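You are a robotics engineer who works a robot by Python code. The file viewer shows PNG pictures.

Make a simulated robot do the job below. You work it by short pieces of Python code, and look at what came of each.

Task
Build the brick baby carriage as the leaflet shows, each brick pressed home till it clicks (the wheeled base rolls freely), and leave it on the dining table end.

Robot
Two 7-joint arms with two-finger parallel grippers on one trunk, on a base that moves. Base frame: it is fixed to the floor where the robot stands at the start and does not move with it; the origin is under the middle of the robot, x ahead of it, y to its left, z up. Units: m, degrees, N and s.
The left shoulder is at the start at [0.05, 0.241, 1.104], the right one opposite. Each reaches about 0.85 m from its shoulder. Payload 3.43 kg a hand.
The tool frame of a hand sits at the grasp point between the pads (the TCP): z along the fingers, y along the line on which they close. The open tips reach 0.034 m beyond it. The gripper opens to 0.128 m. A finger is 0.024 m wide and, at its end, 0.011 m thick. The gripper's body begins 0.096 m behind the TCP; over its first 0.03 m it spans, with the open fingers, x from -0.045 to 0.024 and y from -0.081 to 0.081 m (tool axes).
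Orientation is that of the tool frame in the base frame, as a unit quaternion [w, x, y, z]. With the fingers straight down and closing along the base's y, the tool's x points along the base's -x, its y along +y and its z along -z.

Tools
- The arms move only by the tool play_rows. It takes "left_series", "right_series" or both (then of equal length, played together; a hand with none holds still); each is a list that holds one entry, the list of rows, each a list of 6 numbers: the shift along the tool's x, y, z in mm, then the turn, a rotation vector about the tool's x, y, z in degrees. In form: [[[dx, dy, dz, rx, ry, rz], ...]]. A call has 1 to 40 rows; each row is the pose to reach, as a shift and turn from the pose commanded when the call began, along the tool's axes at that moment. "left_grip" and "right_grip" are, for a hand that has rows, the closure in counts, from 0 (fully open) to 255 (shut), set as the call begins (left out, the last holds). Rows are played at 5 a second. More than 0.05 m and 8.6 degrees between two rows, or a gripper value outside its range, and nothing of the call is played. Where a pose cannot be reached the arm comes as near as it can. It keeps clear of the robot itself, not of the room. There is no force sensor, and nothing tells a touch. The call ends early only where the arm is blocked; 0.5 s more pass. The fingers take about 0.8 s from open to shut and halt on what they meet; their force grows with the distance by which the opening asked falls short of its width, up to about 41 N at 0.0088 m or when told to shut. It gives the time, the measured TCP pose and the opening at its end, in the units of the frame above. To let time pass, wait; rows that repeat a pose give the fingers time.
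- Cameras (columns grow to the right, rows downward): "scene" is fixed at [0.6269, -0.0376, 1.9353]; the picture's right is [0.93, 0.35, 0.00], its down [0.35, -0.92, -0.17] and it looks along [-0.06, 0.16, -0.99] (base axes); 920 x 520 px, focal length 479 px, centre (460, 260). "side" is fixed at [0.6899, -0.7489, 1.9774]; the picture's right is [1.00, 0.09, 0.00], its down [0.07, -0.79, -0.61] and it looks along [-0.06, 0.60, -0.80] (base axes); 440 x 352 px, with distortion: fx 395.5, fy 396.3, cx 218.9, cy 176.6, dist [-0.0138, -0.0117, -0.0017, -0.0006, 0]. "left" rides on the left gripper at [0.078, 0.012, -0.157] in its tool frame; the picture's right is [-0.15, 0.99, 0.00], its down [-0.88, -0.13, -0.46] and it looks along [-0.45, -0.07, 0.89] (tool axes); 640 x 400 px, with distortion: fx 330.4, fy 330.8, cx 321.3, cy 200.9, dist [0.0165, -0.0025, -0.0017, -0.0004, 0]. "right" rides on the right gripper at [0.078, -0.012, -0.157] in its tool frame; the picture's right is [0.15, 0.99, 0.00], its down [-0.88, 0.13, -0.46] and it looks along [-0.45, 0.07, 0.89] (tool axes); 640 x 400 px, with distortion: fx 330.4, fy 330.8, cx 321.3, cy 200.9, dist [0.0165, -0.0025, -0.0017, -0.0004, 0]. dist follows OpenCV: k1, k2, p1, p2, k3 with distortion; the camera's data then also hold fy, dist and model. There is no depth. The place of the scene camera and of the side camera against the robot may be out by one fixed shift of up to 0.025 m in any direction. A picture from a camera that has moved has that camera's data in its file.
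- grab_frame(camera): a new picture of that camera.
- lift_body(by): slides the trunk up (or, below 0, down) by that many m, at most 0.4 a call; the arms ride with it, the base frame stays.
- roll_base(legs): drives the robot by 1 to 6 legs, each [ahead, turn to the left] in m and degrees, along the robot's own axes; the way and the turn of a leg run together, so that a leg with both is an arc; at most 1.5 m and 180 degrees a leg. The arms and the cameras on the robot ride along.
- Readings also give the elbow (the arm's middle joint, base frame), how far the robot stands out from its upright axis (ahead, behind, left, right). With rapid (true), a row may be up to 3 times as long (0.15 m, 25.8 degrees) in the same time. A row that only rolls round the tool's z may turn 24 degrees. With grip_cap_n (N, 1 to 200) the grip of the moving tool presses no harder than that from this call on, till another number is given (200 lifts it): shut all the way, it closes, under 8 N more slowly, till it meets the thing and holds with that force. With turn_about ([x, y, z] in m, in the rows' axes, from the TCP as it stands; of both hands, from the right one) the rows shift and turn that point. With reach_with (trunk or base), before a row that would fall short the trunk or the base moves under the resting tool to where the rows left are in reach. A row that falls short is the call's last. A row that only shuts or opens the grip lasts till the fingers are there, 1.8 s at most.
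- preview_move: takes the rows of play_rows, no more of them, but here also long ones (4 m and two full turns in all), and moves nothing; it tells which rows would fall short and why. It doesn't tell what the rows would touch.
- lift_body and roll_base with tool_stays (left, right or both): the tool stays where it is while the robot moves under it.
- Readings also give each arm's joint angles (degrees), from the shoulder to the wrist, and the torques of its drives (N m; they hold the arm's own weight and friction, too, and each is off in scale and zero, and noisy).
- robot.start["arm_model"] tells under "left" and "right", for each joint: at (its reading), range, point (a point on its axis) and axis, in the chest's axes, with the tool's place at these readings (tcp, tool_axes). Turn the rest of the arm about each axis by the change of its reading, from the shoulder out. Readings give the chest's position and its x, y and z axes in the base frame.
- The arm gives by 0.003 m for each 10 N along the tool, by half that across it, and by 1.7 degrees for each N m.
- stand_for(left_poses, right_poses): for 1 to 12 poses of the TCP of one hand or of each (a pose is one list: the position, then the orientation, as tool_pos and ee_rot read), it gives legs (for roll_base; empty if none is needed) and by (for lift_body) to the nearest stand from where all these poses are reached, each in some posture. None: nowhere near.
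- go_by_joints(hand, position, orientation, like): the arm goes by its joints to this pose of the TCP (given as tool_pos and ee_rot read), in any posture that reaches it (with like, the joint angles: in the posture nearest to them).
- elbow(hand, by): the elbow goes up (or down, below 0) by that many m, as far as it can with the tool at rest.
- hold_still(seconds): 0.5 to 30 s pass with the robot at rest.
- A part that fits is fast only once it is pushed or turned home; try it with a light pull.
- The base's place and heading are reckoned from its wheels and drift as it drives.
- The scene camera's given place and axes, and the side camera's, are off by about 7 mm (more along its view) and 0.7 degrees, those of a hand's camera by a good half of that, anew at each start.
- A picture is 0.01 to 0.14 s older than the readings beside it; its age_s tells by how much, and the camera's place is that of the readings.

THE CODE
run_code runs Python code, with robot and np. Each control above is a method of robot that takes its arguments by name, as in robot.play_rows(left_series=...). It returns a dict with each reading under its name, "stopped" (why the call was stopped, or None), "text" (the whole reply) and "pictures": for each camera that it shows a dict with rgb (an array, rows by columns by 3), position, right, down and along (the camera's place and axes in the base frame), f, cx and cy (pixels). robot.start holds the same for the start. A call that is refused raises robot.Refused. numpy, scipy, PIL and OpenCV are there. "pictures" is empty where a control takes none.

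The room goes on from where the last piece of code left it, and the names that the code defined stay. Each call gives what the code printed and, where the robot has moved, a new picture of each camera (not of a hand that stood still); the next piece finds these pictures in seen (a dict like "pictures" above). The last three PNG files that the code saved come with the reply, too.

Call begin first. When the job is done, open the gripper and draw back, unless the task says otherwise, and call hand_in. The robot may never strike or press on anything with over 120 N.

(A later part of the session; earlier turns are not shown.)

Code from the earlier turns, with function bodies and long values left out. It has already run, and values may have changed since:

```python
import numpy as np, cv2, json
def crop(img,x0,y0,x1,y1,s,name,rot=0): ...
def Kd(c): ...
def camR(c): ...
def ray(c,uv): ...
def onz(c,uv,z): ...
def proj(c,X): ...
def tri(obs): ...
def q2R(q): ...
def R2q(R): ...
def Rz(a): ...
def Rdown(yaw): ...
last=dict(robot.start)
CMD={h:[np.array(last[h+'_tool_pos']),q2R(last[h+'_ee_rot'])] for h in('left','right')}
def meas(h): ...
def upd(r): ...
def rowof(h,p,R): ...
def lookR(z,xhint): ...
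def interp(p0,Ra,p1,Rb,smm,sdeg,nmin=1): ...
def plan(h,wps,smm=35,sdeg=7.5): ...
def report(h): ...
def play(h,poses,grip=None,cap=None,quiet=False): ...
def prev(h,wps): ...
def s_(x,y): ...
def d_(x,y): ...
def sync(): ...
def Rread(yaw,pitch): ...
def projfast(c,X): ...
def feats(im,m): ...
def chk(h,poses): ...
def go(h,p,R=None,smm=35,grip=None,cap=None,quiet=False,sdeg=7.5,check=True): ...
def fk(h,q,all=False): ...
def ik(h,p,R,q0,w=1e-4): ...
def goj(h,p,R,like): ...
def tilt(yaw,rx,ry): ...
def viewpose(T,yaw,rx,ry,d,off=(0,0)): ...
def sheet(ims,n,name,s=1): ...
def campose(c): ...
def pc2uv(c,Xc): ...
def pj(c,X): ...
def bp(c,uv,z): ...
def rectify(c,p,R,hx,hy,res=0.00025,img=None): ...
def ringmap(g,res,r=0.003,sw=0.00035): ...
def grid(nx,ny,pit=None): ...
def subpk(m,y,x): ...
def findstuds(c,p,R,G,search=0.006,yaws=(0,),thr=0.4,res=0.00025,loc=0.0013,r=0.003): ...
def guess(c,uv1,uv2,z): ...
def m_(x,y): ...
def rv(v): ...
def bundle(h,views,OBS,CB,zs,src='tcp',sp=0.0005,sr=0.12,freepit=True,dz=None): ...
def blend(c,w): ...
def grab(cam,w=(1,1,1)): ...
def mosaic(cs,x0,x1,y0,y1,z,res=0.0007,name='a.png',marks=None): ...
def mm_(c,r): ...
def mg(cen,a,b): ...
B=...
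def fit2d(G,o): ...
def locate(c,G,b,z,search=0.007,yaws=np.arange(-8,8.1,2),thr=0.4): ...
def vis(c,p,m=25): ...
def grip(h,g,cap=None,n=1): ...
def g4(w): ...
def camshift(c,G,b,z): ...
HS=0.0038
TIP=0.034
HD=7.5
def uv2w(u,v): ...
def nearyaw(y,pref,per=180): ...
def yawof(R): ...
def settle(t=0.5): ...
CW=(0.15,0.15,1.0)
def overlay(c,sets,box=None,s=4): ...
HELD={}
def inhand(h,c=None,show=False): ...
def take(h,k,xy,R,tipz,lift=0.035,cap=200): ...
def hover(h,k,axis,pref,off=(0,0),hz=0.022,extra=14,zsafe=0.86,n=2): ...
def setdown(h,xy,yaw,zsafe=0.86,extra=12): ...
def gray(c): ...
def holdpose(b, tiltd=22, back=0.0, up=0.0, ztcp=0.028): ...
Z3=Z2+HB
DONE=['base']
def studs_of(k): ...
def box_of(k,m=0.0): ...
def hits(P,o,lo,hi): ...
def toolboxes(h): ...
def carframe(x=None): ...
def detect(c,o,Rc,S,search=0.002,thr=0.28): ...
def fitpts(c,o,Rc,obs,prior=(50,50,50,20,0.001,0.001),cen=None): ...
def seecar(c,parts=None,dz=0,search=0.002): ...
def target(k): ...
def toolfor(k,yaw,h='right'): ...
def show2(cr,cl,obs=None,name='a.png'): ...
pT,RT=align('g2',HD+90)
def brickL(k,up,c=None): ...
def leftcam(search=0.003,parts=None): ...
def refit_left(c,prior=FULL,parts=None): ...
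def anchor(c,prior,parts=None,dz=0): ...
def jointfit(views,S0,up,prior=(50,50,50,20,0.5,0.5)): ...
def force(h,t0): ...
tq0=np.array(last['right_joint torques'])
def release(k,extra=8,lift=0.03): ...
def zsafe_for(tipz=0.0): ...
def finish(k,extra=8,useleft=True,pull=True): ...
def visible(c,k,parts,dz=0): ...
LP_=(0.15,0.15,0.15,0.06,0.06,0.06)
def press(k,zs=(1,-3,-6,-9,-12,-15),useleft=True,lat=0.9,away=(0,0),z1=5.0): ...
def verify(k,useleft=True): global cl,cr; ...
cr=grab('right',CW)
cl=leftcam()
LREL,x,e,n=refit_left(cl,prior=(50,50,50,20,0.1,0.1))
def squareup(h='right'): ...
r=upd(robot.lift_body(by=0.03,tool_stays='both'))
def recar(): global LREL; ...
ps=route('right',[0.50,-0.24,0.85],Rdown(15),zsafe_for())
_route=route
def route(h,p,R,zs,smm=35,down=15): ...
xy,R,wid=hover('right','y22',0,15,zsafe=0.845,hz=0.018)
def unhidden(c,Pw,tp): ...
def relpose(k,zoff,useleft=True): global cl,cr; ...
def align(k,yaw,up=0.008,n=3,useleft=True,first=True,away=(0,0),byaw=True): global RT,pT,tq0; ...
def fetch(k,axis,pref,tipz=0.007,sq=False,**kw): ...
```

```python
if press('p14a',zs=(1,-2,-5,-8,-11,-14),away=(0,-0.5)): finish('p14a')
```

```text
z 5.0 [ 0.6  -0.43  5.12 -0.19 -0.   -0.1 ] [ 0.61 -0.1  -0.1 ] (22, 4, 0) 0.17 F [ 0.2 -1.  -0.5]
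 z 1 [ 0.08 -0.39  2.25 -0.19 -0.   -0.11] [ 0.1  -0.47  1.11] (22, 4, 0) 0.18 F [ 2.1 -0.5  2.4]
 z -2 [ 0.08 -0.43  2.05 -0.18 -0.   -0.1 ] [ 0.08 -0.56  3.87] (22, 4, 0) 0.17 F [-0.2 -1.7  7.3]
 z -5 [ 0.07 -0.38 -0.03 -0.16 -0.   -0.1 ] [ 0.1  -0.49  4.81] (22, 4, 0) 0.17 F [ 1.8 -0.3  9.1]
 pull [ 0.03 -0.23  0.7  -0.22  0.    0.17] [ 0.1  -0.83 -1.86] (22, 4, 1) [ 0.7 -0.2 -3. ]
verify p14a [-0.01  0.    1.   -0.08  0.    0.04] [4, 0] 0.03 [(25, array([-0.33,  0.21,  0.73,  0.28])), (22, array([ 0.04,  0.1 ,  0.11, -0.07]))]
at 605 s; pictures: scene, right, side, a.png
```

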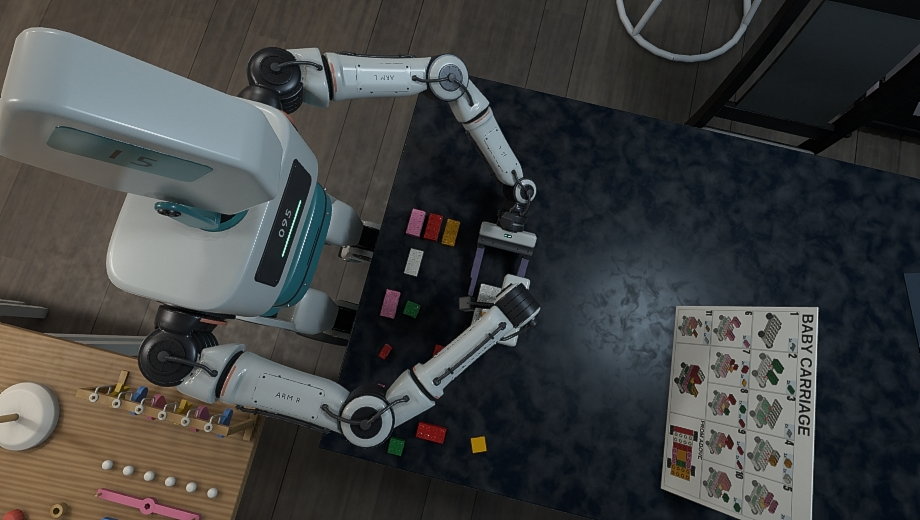

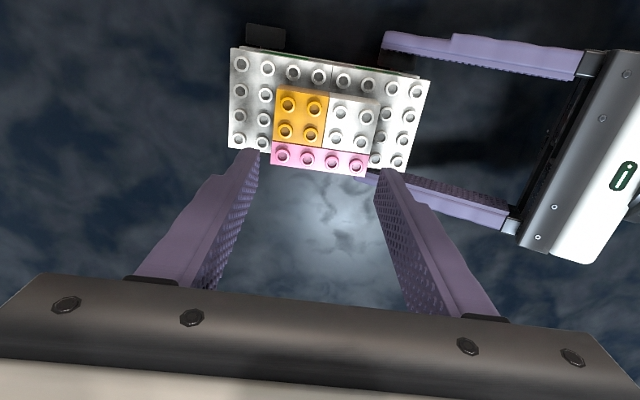

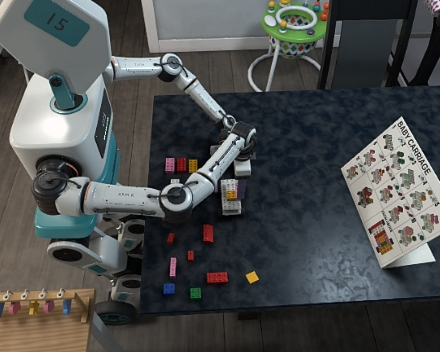

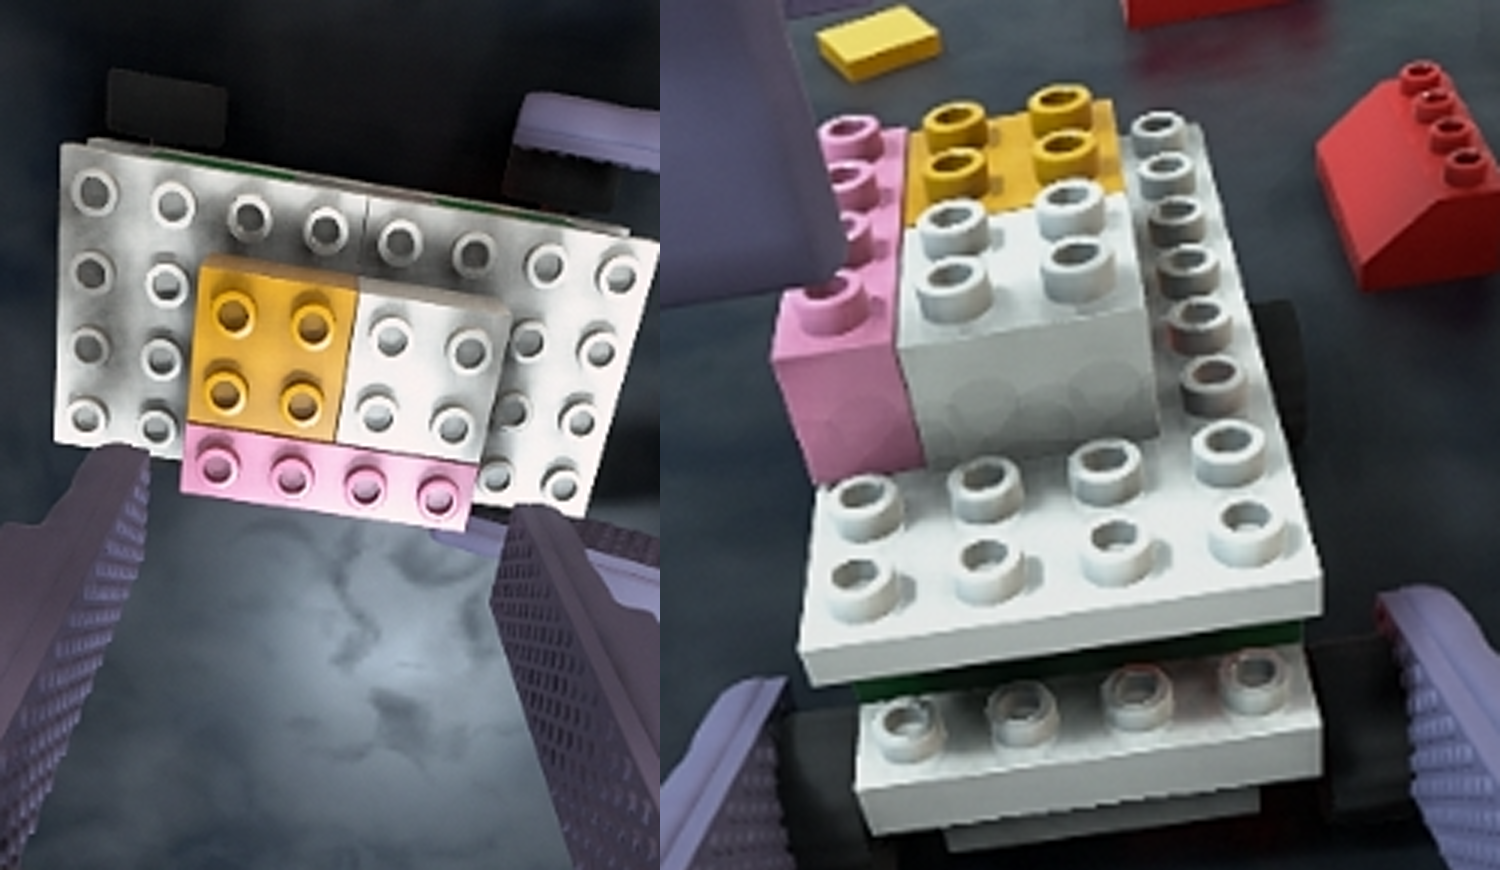

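```python
go('right',CMD['right'][0]+[0,0,0.035],quiet=True);settle()
verify('p14a')
def perpart(cams=('left',)):
    o,Rc=carframe()
    for h in cams:
        c=leftcam() if h=='left' else grab('right',CW)
        for k in DONE:
            S=visible(c,k,DONE);ob=detect(c,o,Rc,S,0.003)
            if len(ob)>1:
                x,e=fitpts(c,o,Rc,ob,cen=studs_of(k).mean(0),prior=(0.001,5,50,0.5,.001,.001));print(h,k,len(S),len(ob),'y,z',np.round(x[1:3],2),round(e,2))
perpart()
crop(cl['rgb'],225,10,385,170,6,'a.png')
```

```text
verify p14a [-0.06  0.03  0.86 -0.01 -0.   -0.15] [4, 4] 0.1 [(28, array([-0.41,  0.05,  0.43,  0.3 ])), (22, array([ 0.04,  0.09,  0.12, -0.07]))]
left wB 10 10 y,z [ 0.08 -0.03] 0.14
left wA 4 4 y,z [0.17 0.1 ] 0.2
left w22 4 4 y,z [-0.19  0.05] 0.13
left y22 4 4 y,z [0.07 0.14] 0.06
left p14a 4 4 y,z [0.12 0.93] 0.05
at 607 s; pictures: scene, right, side, a.png
```

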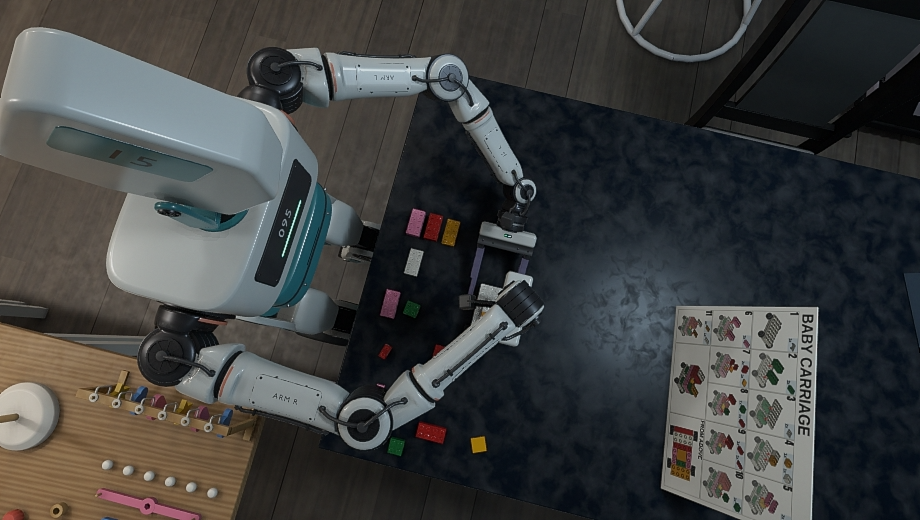

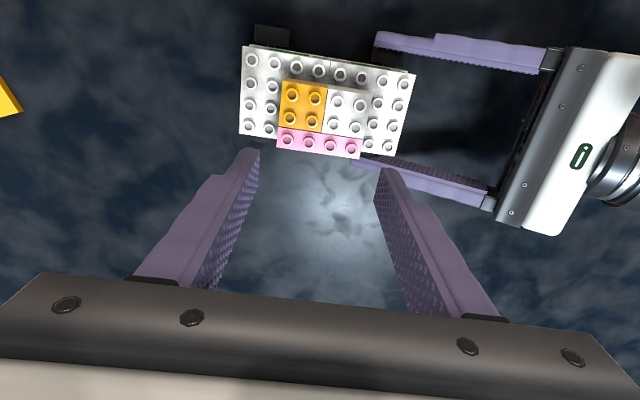

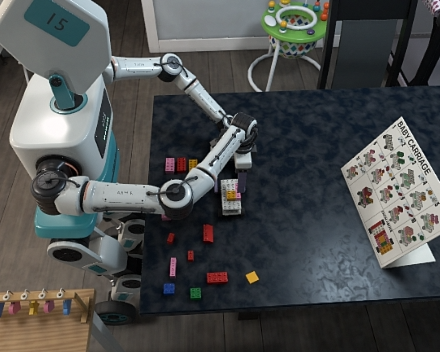

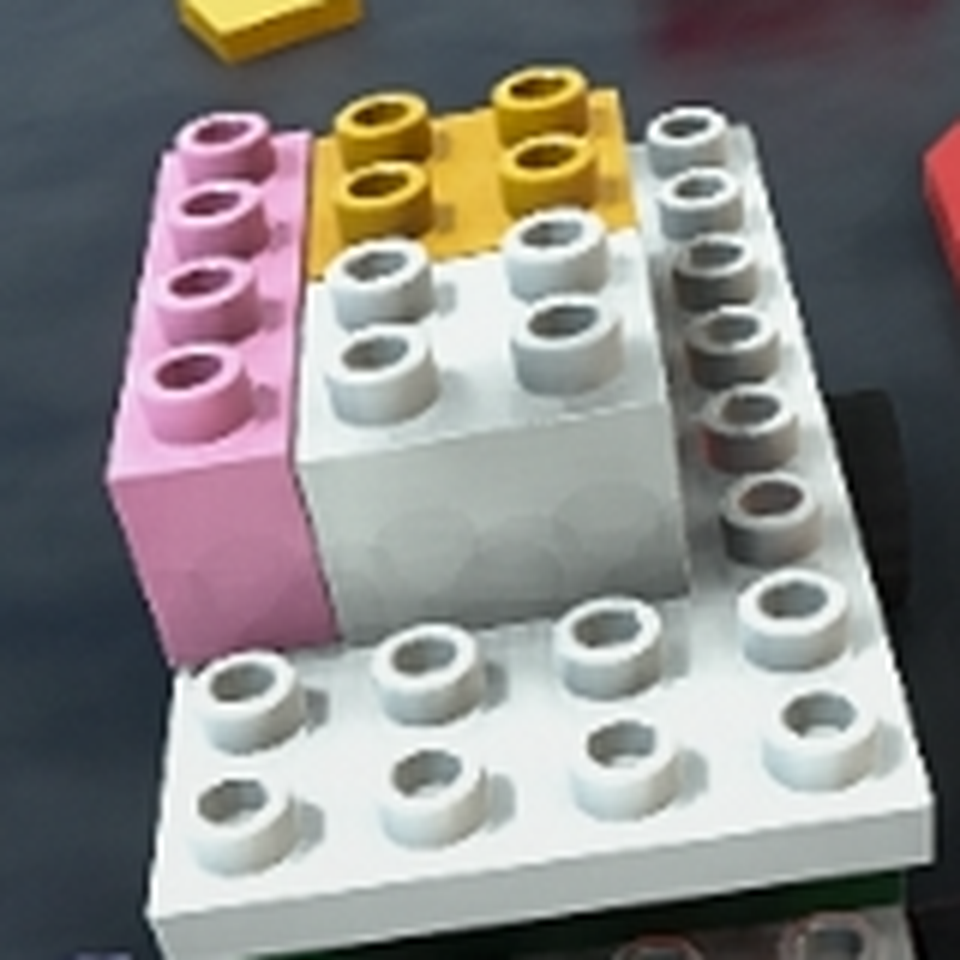

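```python
def toppress(xl,yl,ztop,yaw,depths,gapmm=0,first=True,watch=None):
    """press with the fingertips at (xl,yl) of the carriage; ztop: height of what is met, above the base top"""
    global tq0
    o,Rc=carframe();R=Rdown(nearyaw(B['base'][3][2],yaw,90));p=o+Rc@[xl,yl,ztop+TIP]
    if first:
        ps=route('right',p+[0,0,0.012],R,zsafe_for(),down=10);chk('right',ps);play('right',ps,grip=g4(gapmm) if gapmm else 255,quiet=True);settle()
        go('right',p+[0,0,0.004],R,quiet=True,check=False,smm=4.2);settle();tq0=np.array(last['right_joint torques'])
    for d in depths:
        go('right',p-[0,0,d*1e-3],R,quiet=True,check=False,smm=4.2);settle()
        c=grab('right',(1,1,0));c['tR']=R.copy();c['tp']=np.r_[p[:2],c['tp'][2]];x,n,e=anchor(c,(50,50,2,20,0.15,0.15));F=force('right',tq0)
        print(' d',d,'tips above',np.round((Rc.T@(c['tp']-p))*1000,2),n,'F',np.round(F,1))
        if F[2]>40: break
    return p,R
p,R=toppress(0,-0.027,Z3+HS,HD,(0,3,6,9,12))
go('right',p+[0,0,0.004],R,quiet=True,smm=5);go('right',p+[0,0,0.05],R,quiet=True,grip=g4(78));settle()
verify('p14a');perpart()
```

```text
d 0 tips above [-0.29 -0.33  1.49] 26 F [-1.7 -1.7  4.9]
 d 3 tips above [-0.29 -0.36  1.44] 26 F [-1.3 -2.1  7.8]
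 d 6 tips above [-0.23 -0.29  0.54] 26 F [-2.2 -2.9 13.5]
 d 9 tips above [-0.22 -0.28  0.5 ] 26 F [-3.8 -4.5 19.7]
 d 12 tips above [-0.22 -0.25  0.49] 26 F [-4.9 -4.8 25.2]
verify p14a [-0.01 -0.09 -0.09 -0.05 -0.   -0.1 ] [4, 4] 0.07 [(28, array([ 0.13,  0.1 , -0.3 ,  0.14])), (22, array([ 0.01,  0.07,  0.05, -0.06]))]
left wB 10 10 y,z [ 0.09 -0.  ] 0.13
left wA 4 4 y,z [0.13 0.04] 0.18
left w22 4 4 y,z [-0.2   0.05] 0.13
left y22 4 4 y,z [0.05 0.07] 0.08
left p14a 4 4 y,z [-0.03 -0.06] 0.07
at 617 s; pictures: scene, right, side, a.png
```

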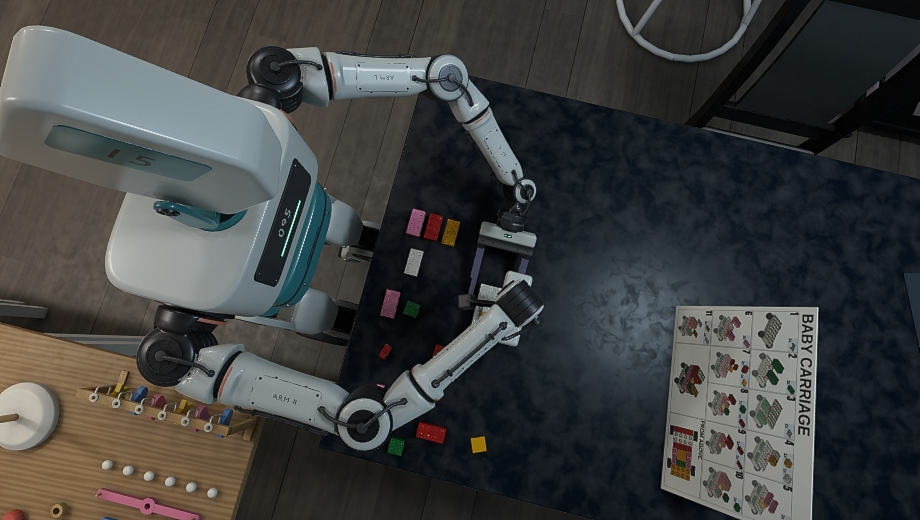

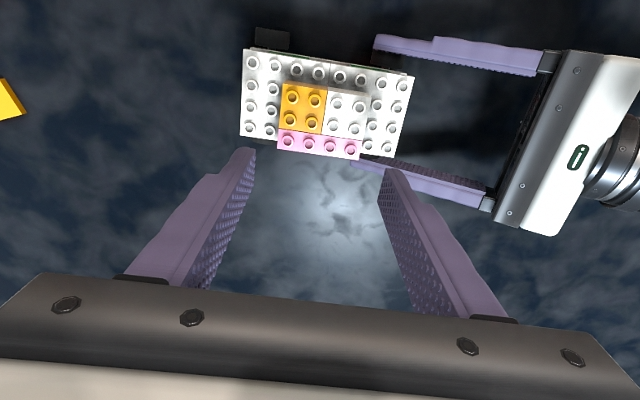

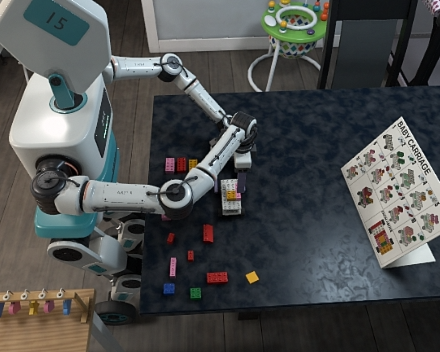

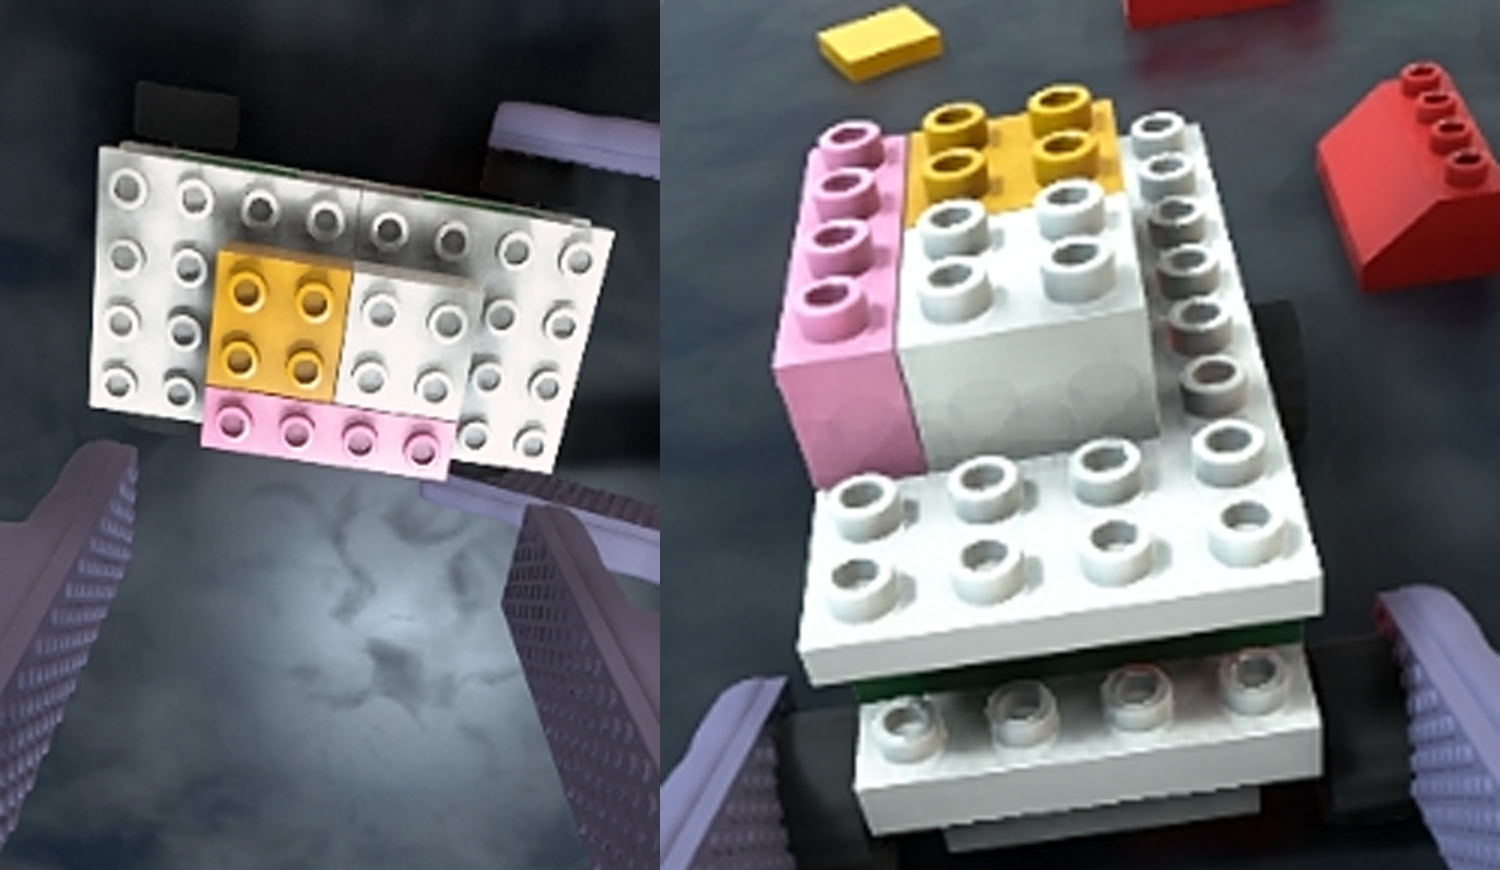

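```python
p,R=toppress(0.016,0,Z3+HS,HD,(5,10,14));go('right',p+[0,0,0.012],R,quiet=True,smm=5)
p,R=toppress(-0.016,0,Z3+HS,HD,(5,10,14));go('right',p+[0,0,0.012],R,quiet=True,smm=5);go('right',p+[0,0,0.05],R,quiet=True);settle();perpart()
def press(k,zs=(1,-2,-5,-8,-11,-14,-17),useleft=True,lat=1.0,away=(0,0),z1=5.0,more=5):
    Rc=carframe()[1];aw=Rc@np.r_[away,0]*1e-3
    def step(z,off=0):
        go('right',pT+off+[0,0,z*1e-3],RT,quiet=True,check=False,smm=4.3);settle()
        y,inf=relpose(k,z*1e-3,useleft);F=force('right',tq0);print(' z',z,np.round(y,2),inf['tool'],inf['n'],inf['rms'],'F',np.round(F,1));return y,F
    for z in (z1,)+tuple(zs):
        y,F=step(z,aw*(z==z1))
        if -1<y[2]<1.0 and z<0:
            y,F=step(z-more);return True
        if (z<2 and (np.hypot(y[0],y[1])>lat or y[2]>4.6)) or F[2]>42 or y[2]<-1 or (z==z1 and F[2]>4): break
    show2(cr,cl);return False
def finish(k,extra=8,useleft=True,pull=True,lift=0.03):
    go('right',pT+[0,0,-0.0007],RT,quiet=True,check=False,smm=4);settle()
    if pull:
        go('right',pT+[0,0,0.0012],RT,quiet=True,check=False,smm=4);settle();y,inf=relpose(k,0.0012,useleft);print(' pull',np.round(y,2),inf['tool'],inf['n'],np.round(force('right',tq0),1))
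        go('right',pT+[0,0,-0.003],RT,quiet=True,check=False,smm=4.3);go('right',pT+[0,0,-0.0007],RT,quiet=True,check=False,smm=4);settle()
    release(k,extra,lift);DONE.append(k);return verify(k,useleft)
fetch('p14b',0,HD,off=(0,-0.005))
align('p14b',HD,up=0.009,away=(0,2))
if press('p14b',away=(0,0.5)): finish('p14b',lift=0.06);perpart()
```

```text
d 5 tips above [-0.26 -0.11  0.46] 22 F [-2.1 -3.8 12.1]
 d 10 tips above [-0.28 -0.05  0.49] 22 F [-3.8 -5.3 21.3]
 d 14 tips above [-0.27 -0.08  0.42] 22 F [-4.6 -6.2 28.8]
 d 5 tips above [ 0.24 -0.4   0.42] 18 F [-2.4 -3.4 11.2]
 d 10 tips above [ 0.3  -0.39  0.48] 18 F [-3.2 -3.6 21.3]
 d 14 tips above [ 0.29 -0.37  0.4 ] 18 F [-4.4 -5.1 27.9]
left wB 10 10 y,z [ 0.09 -0.02] 0.12
left wA 4 4 y,z [ 0.17 -0.05] 0.25
left w22 4 4 y,z [ 0.02 -0.12] 0.04
left y22 4 4 y,z [ 0.11 -0.25] 0.13
left p14a 4 4 y,z [-0.01 -0.05] 0.07
p14b found [  0.4827  -0.2221 -83.9685] 4 / 4 0.06 0.997 moved [-0.87 -0.54 -0.09]
p14b found [  0.4827  -0.2213 -84.0326] 4 / 4 0.04 0.999 moved [ 0.01  0.79 -0.06]
held p14b gap 0.0623 0.0623 tool xyz mm [-4.75  0.1  18.  ] exp [-5. -0. 18.] yaw -90.39 4 0.03 scale 0.9989
hover p14b [-0.71 -0.16 10.08 -0.19  0.    0.01] tool yaw -0.34 {'tool': array([-0.82, -0.11,  1.  ]), 'n': (10, 4, 0), 'rms': 0.07, 'L': array([-0.09, -0.02, -0.13])}
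hover p14b [ 0.39 -0.23  9.9  -0.31  0.    0.02] tool yaw -0.5 {'tool': array([-0.37, -0.36,  0.85]), 'n': (9, 4, 0), 'rms': 0.06, 'L': array([-0.09, -0.03, -0.14])}
hover p14b [ 0.37 -0.25 10.03  0.39 -0.    0.03] tool yaw 0.14 {'tool': array([-0.18, -0.48,  0.98]), 'n': (9, 4, 0), 'rms': 0.07, 'L': array([-0.1 , -0.03, -0.14])}
 z 5.0 [-0.3   0.79  6.37  0.33 -0.    0.02] [-0.73 -0.09  1.36] (12, 4, 0) 0.02 F [-0.2 -1.   0.8]
 z 1 [ 0.04  0.33  4.12  0.2  -0.    0.03] [-0.36 -0.01  3.12] (12, 4, 0) 0.07 F [-1.4 -1.3  5.8]
 z -2 [-0.03  0.35  3.57  0.22 -0.    0.02] [-0.45  0.04  5.51] (12, 4, 0) 0.07 F [-1.9 -2.7 10.5]
 z -5 [ 0.02  0.35  1.46  0.21 -0.    0.02] [-0.39  0.04  6.44] (12, 4, 0) 0.07 F [-1.3 -2.6 10.5]
 z -8 [-0.    0.38  0.88  0.13 -0.    0.02] [-0.41  0.05  8.89] (12, 4, 0) 0.08 F [-2.8 -3.5 15.3]
 z -13 [-0.02  0.38  0.82  0.15 -0.    0.03] [-0.43  0.03 13.83] (12, 4, 0) 0.07 F [-4.7 -6.1 26.3]
 pull [-0.04  0.32  0.81  0.06 -0.    0.  ] [-0.48  0.02 -0.42] (12, 4, 0) [ 0.1 -1.7 -0.3]
verify p14b [ 0.03  0.03 -0.01 -0.09  0.    0.26] [4, 4] 0.05 [(18, array([0.02, 0.68, 0.03, 0.02])), (20, array([-0.03,  0.02, -0.1 , -0.05]))]
left wB 8 8 y,z [ 0.06 -0.06] 0.09
left w22 4 4 y,z [ 0.03 -0.13] 0.07
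left y22 4 4 y,z [ 0.14 -0.15] 0.12
left p14a 4 4 y,z [-0.01 -0.02] 0.06
left p14b 4 4 y,z [ 0.1  -0.14] 0.16
at 667 s; pictures: scene, right, side, a.png
```

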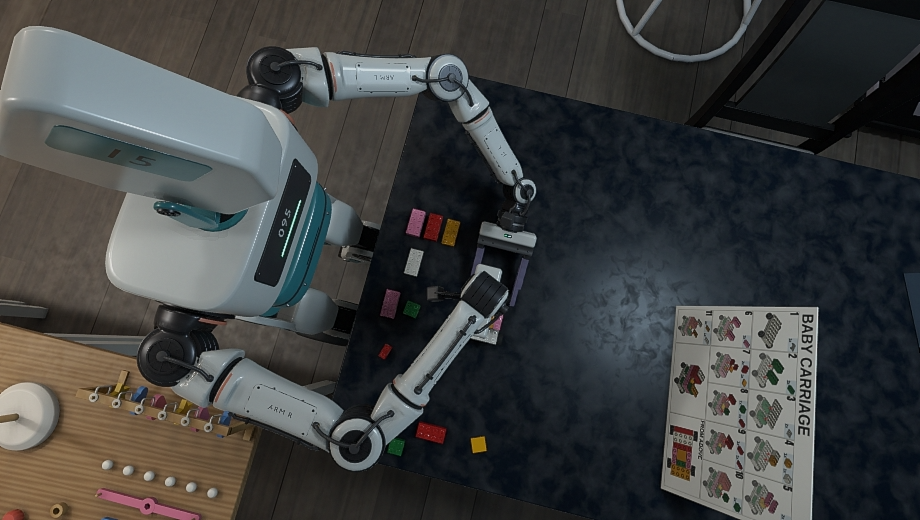

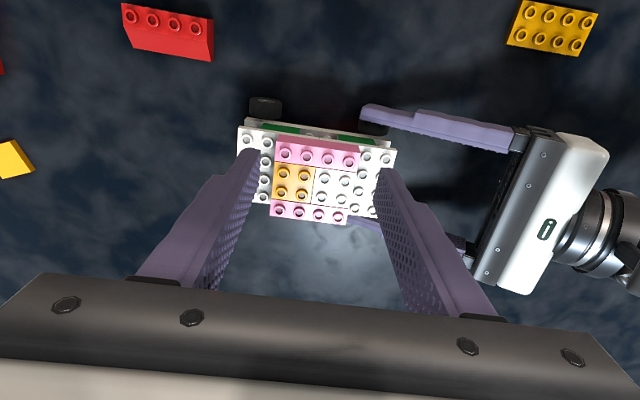

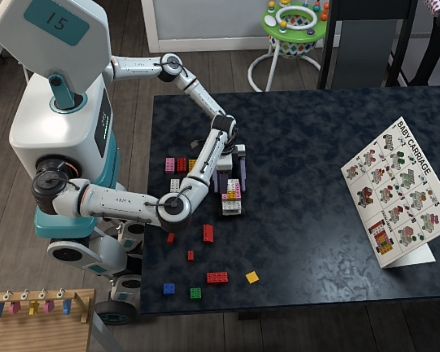

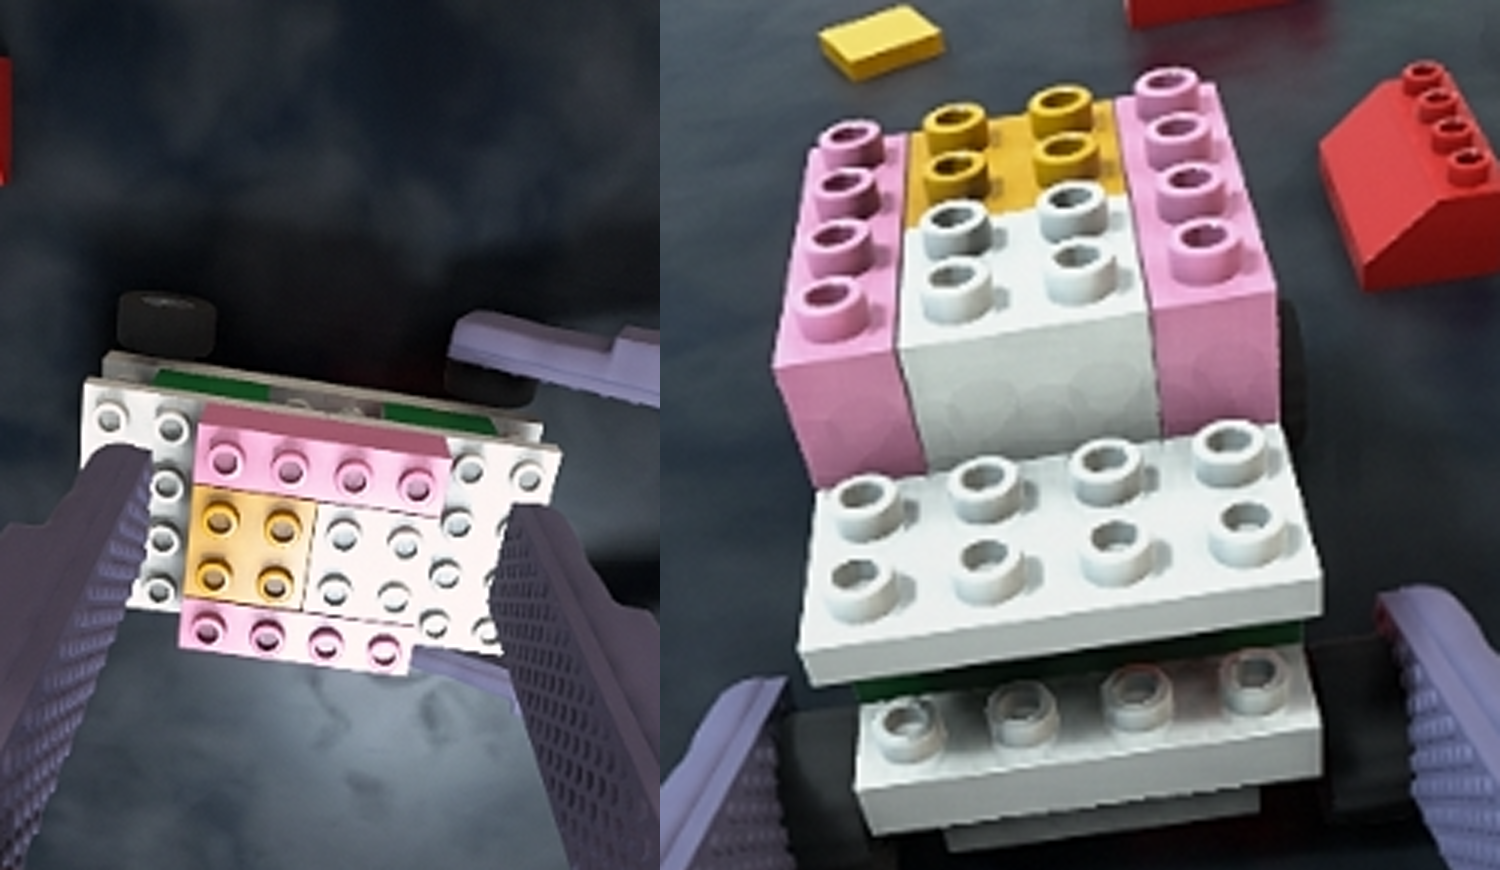

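```python
fetch('pA',0,HD)
align('pA',HD+90,up=0.009,away=(2,0))
if press('pA',away=(0.5,0),zs=(1,-3,-7,-10,-13,-16)):
    finish('pA',lift=0.05);perpart()
```

```text
pA found [  0.4037   0.2005 -83.0684] 8 / 8 0.03 0.999 moved [-1.02  0.39 -0.45]
pA found [  0.404    0.2003 -83.0216] 8 / 8 0.05 0.999 moved [ 0.3  -0.16  0.05]
held pA gap 0.0623 0.0623 tool xyz mm [ 0.14  0.03 18.  ] exp [ 0.  0. 18.] yaw -89.95 8 0.05 scale 0.9993
hover pA [-0.16 -1.09  9.1  -0.01 -0.12  0.54] tool yaw 0.17 {'tool': array([-0.16, -1.03,  0.17]), 'n': (19, 8, 8), 'rms': 0.3, 'L': array([0.17, 0.07, 0.01])}
hover pA [ 0.7   0.1   9.09 -0.04 -0.13  0.55] tool yaw 0.17 {'tool': array([ 0.46, -0.97,  0.28]), 'n': (18, 8, 8), 'rms': 0.36, 'L': array([ 0.15,  0.07, -0.  ])}
hover pA [-0.15 -0.14  8.98  0.04 -0.13  0.61] tool yaw 0.17 {'tool': array([ 0.04, -1.11,  0.02]), 'n': (18, 8, 8), 'rms': 0.34, 'L': array([0.16, 0.07, 0.  ])}
 z 5.0 [ 0.49  0.3   5.28 -0.01 -0.1   0.46] [ 0.02 -0.73  0.46] (19, 8, 8) 0.34 F [ 0.  -0.5  0.1]
 z 1 [-0.05  0.1   3.24 -0.07 -0.17  0.32] [ 0.01 -0.93  2.33] (19, 8, 8) 0.33 F [-0.6 -0.4  4.5]
 z -3 [ 0.01  0.11  2.96 -0.09 -0.12  0.3 ] [ 0.03 -0.94  6.15] (19, 8, 8) 0.33 F [-1.9 -2.6 12.1]
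 z -7 [-0.47  0.13  2.3  -0.06 -0.16 -0.51] [-0.81 -0.9   9.45] (19, 8, 8) 0.17 F [-2.4 -3.  19.3]
 z -10 [-0.07  0.15 -0.01 -0.09 -0.24  0.25] [ 0.01 -0.84 10.04] (19, 8, 8) 0.36 F [-1.1 -3.4 19.8]
 z -15 [-0.06  0.11 -0.06 -0.09 -0.15  0.27] [-0.01 -0.93 15.02] (19, 8, 8) 0.35 F [-3.8 -4.4 28.1]
 pull [-0.09  0.09 -0.02 -0.08 -0.09  0.2 ] [ 0.   -0.93 -1.2 ] (19, 8, 8) [-0.3 -0.  -0.9]
verify pA [-0.15  0.07 -0.05 -0.05 -0.06  0.04] [8, 8] 0.13 [(20, array([ 0.08,  1.56,  0.53, -0.09])), (16, array([ 0.2 ,  0.06, -0.  , -0.11]))]
left w22 4 4 y,z [ 0.05 -0.12] 0.09
left y22 4 4 y,z [ 0.16 -0.14] 0.12
left p14a 4 4 y,z [ 0.   -0.04] 0.06
left p14b 4 4 y,z [ 0.14 -0.12] 0.14
left pA 8 8 y,z [ 0.07 -0.12] 0.12
at 699 s; pictures: scene, right, side, a.png
```

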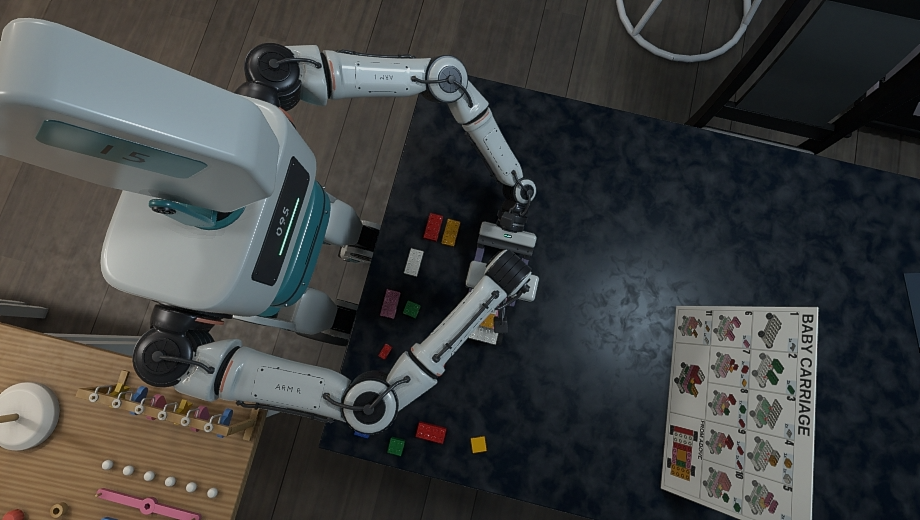

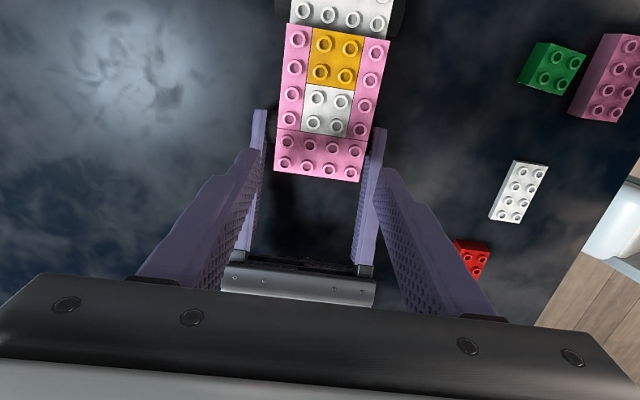

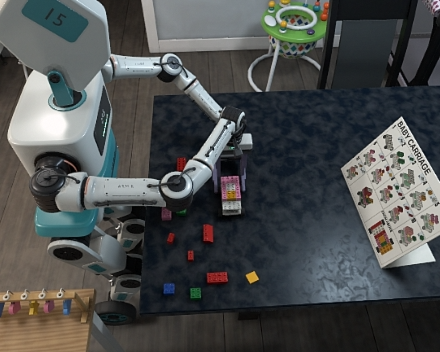

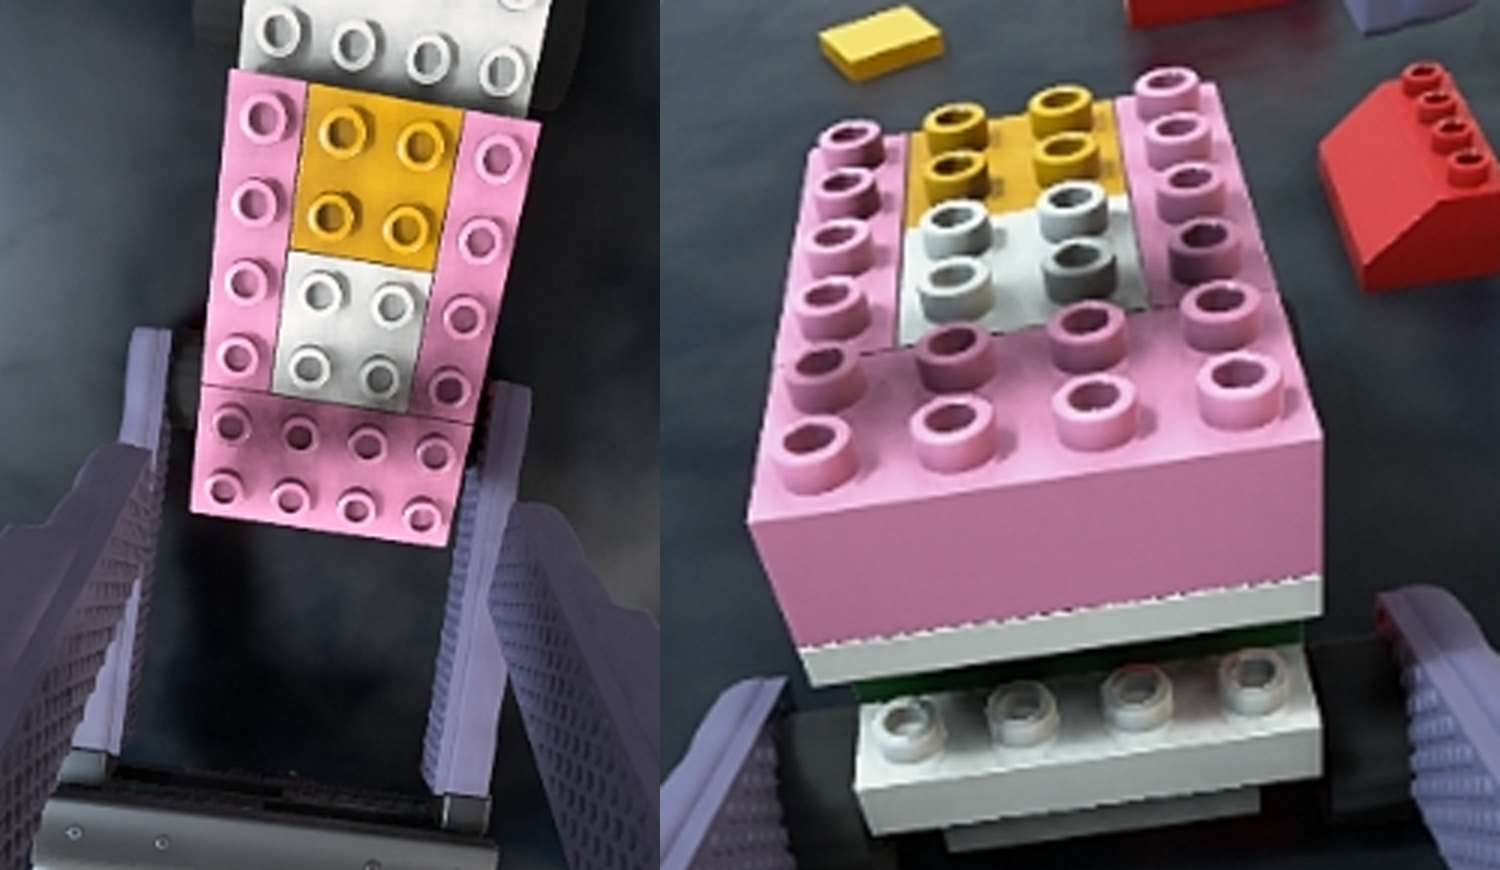

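```python
recar()
fetch('pB',0,HD)
align('pB',HD+90,up=0.009,away=(-2,0))
if press('pB',away=(-0.5,0),zs=(1,-3,-7,-10,-13,-16)):
    finish('pB',lift=0.05);perpart()
```

```text
car [ 0.01  1.14  0.32 -0.05  0.01  0.14] 0.15 28
left fit [ 0.03  0.04 -0.07 -0.08 -0.09  0.04] 0.17 24
pB found [ 0.4249 -0.0076 99.1596] 8 / 8 0.04 1.0 moved [-0.6   0.36  0.1 ]
pB found [ 0.4252 -0.0075 99.2121] 8 / 8 0.04 1.0 moved [0.34 0.05 0.05]
held pB gap 0.0625 0.0625 tool xyz mm [-0.17  0.08 18.  ] exp [ 0.  0. 18.] yaw 90.11 8 0.04 scale 0.9995
hover pB [ 0.    0.16  8.64 -0.52 -0.18 -0.09] tool yaw -0.27 {'tool': array([-0.02,  0.19, -0.23]), 'n': (9, 8, 0), 'rms': 0.13, 'L': array([-0.01, -0.02, -0.01])}
hover pB [-0.05 -0.15  8.47  0.01 -0.16 -0.1 ] tool yaw 0.26 {'tool': array([-0.08,  0.03, -0.42]), 'n': (10, 8, 0), 'rms': 0.12, 'L': array([-0.01, -0.02, -0.01])}
 z 5.0 [-0.21  0.32  4.84 -0.08 -0.37 -0.07] [ 0.5   0.41 -0.63] (12, 8, 2) 0.2 F [0.5 0.7 0.3]
 z 1 [-0.05  0.08  3.52 -0.12  0.01 -0.02] [0.16 0.2  2.09] (12, 8, 3) 0.19 F [-1.2 -1.1  5.3]
 z -3 [ 0.01  0.1   3.28 -0.22 -0.15  0.1 ] [0.29 0.22 5.69] (12, 8, 4) 0.22 F [-1.5 -1.7 11.5]
 z -7 [ 0.03  0.09  3.13 -0.21 -0.1   0.22] [0.35 0.23 9.46] (12, 8, 4) 0.22 F [-2.8 -2.9 16.9]
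 z -10 [ 0.07  0.12  2.86 -0.33 -0.19  0.26] [ 0.39  0.23 12.26] (12, 8, 4) 0.23 F [-4.  -3.1 22.7]
 z -13 [ 0.06  0.07  0.11 -0.18  0.04  0.37] [ 0.42  0.18 12.4 ] (12, 8, 6) 0.26 F [-2.3 -3.9 25.1]
 z -18 [ 0.05  0.08  0.11 -0.18  0.03  0.37] [ 0.42  0.19 17.39] (12, 8, 6) 0.28 F [-4.6 -4.3 32.9]
 pull [ 0.06  0.07  0.14 -0.2  -0.07  0.33] [ 0.42  0.19 -1.78] (12, 8, 6) [ 1.9 -1.2 -2. ]
verify pB [ 0.07  0.07  0.17 -0.16  0.09  0.48] [8, 6] 0.13 [(24, array([-0.41, -0.65,  1.28, -0.08])), (24, array([ 0.01, -0.02,  0.  , -0.01]))]
left w22 4 4 y,z [-0.04 -0.04] 0.06
left y22 4 4 y,z [ 0.03 -0.05] 0.12
left p14a 4 4 y,z [-0.09  0.01] 0.04
left p14b 4 4 y,z [-0.01 -0.  ] 0.15
left pA 8 8 y,z [-0.02 -0.02] 0.06
left pB 8 6 y,z [0.04 0.12] 0.17
at 732 s; pictures: scene, right, side, a.png
```

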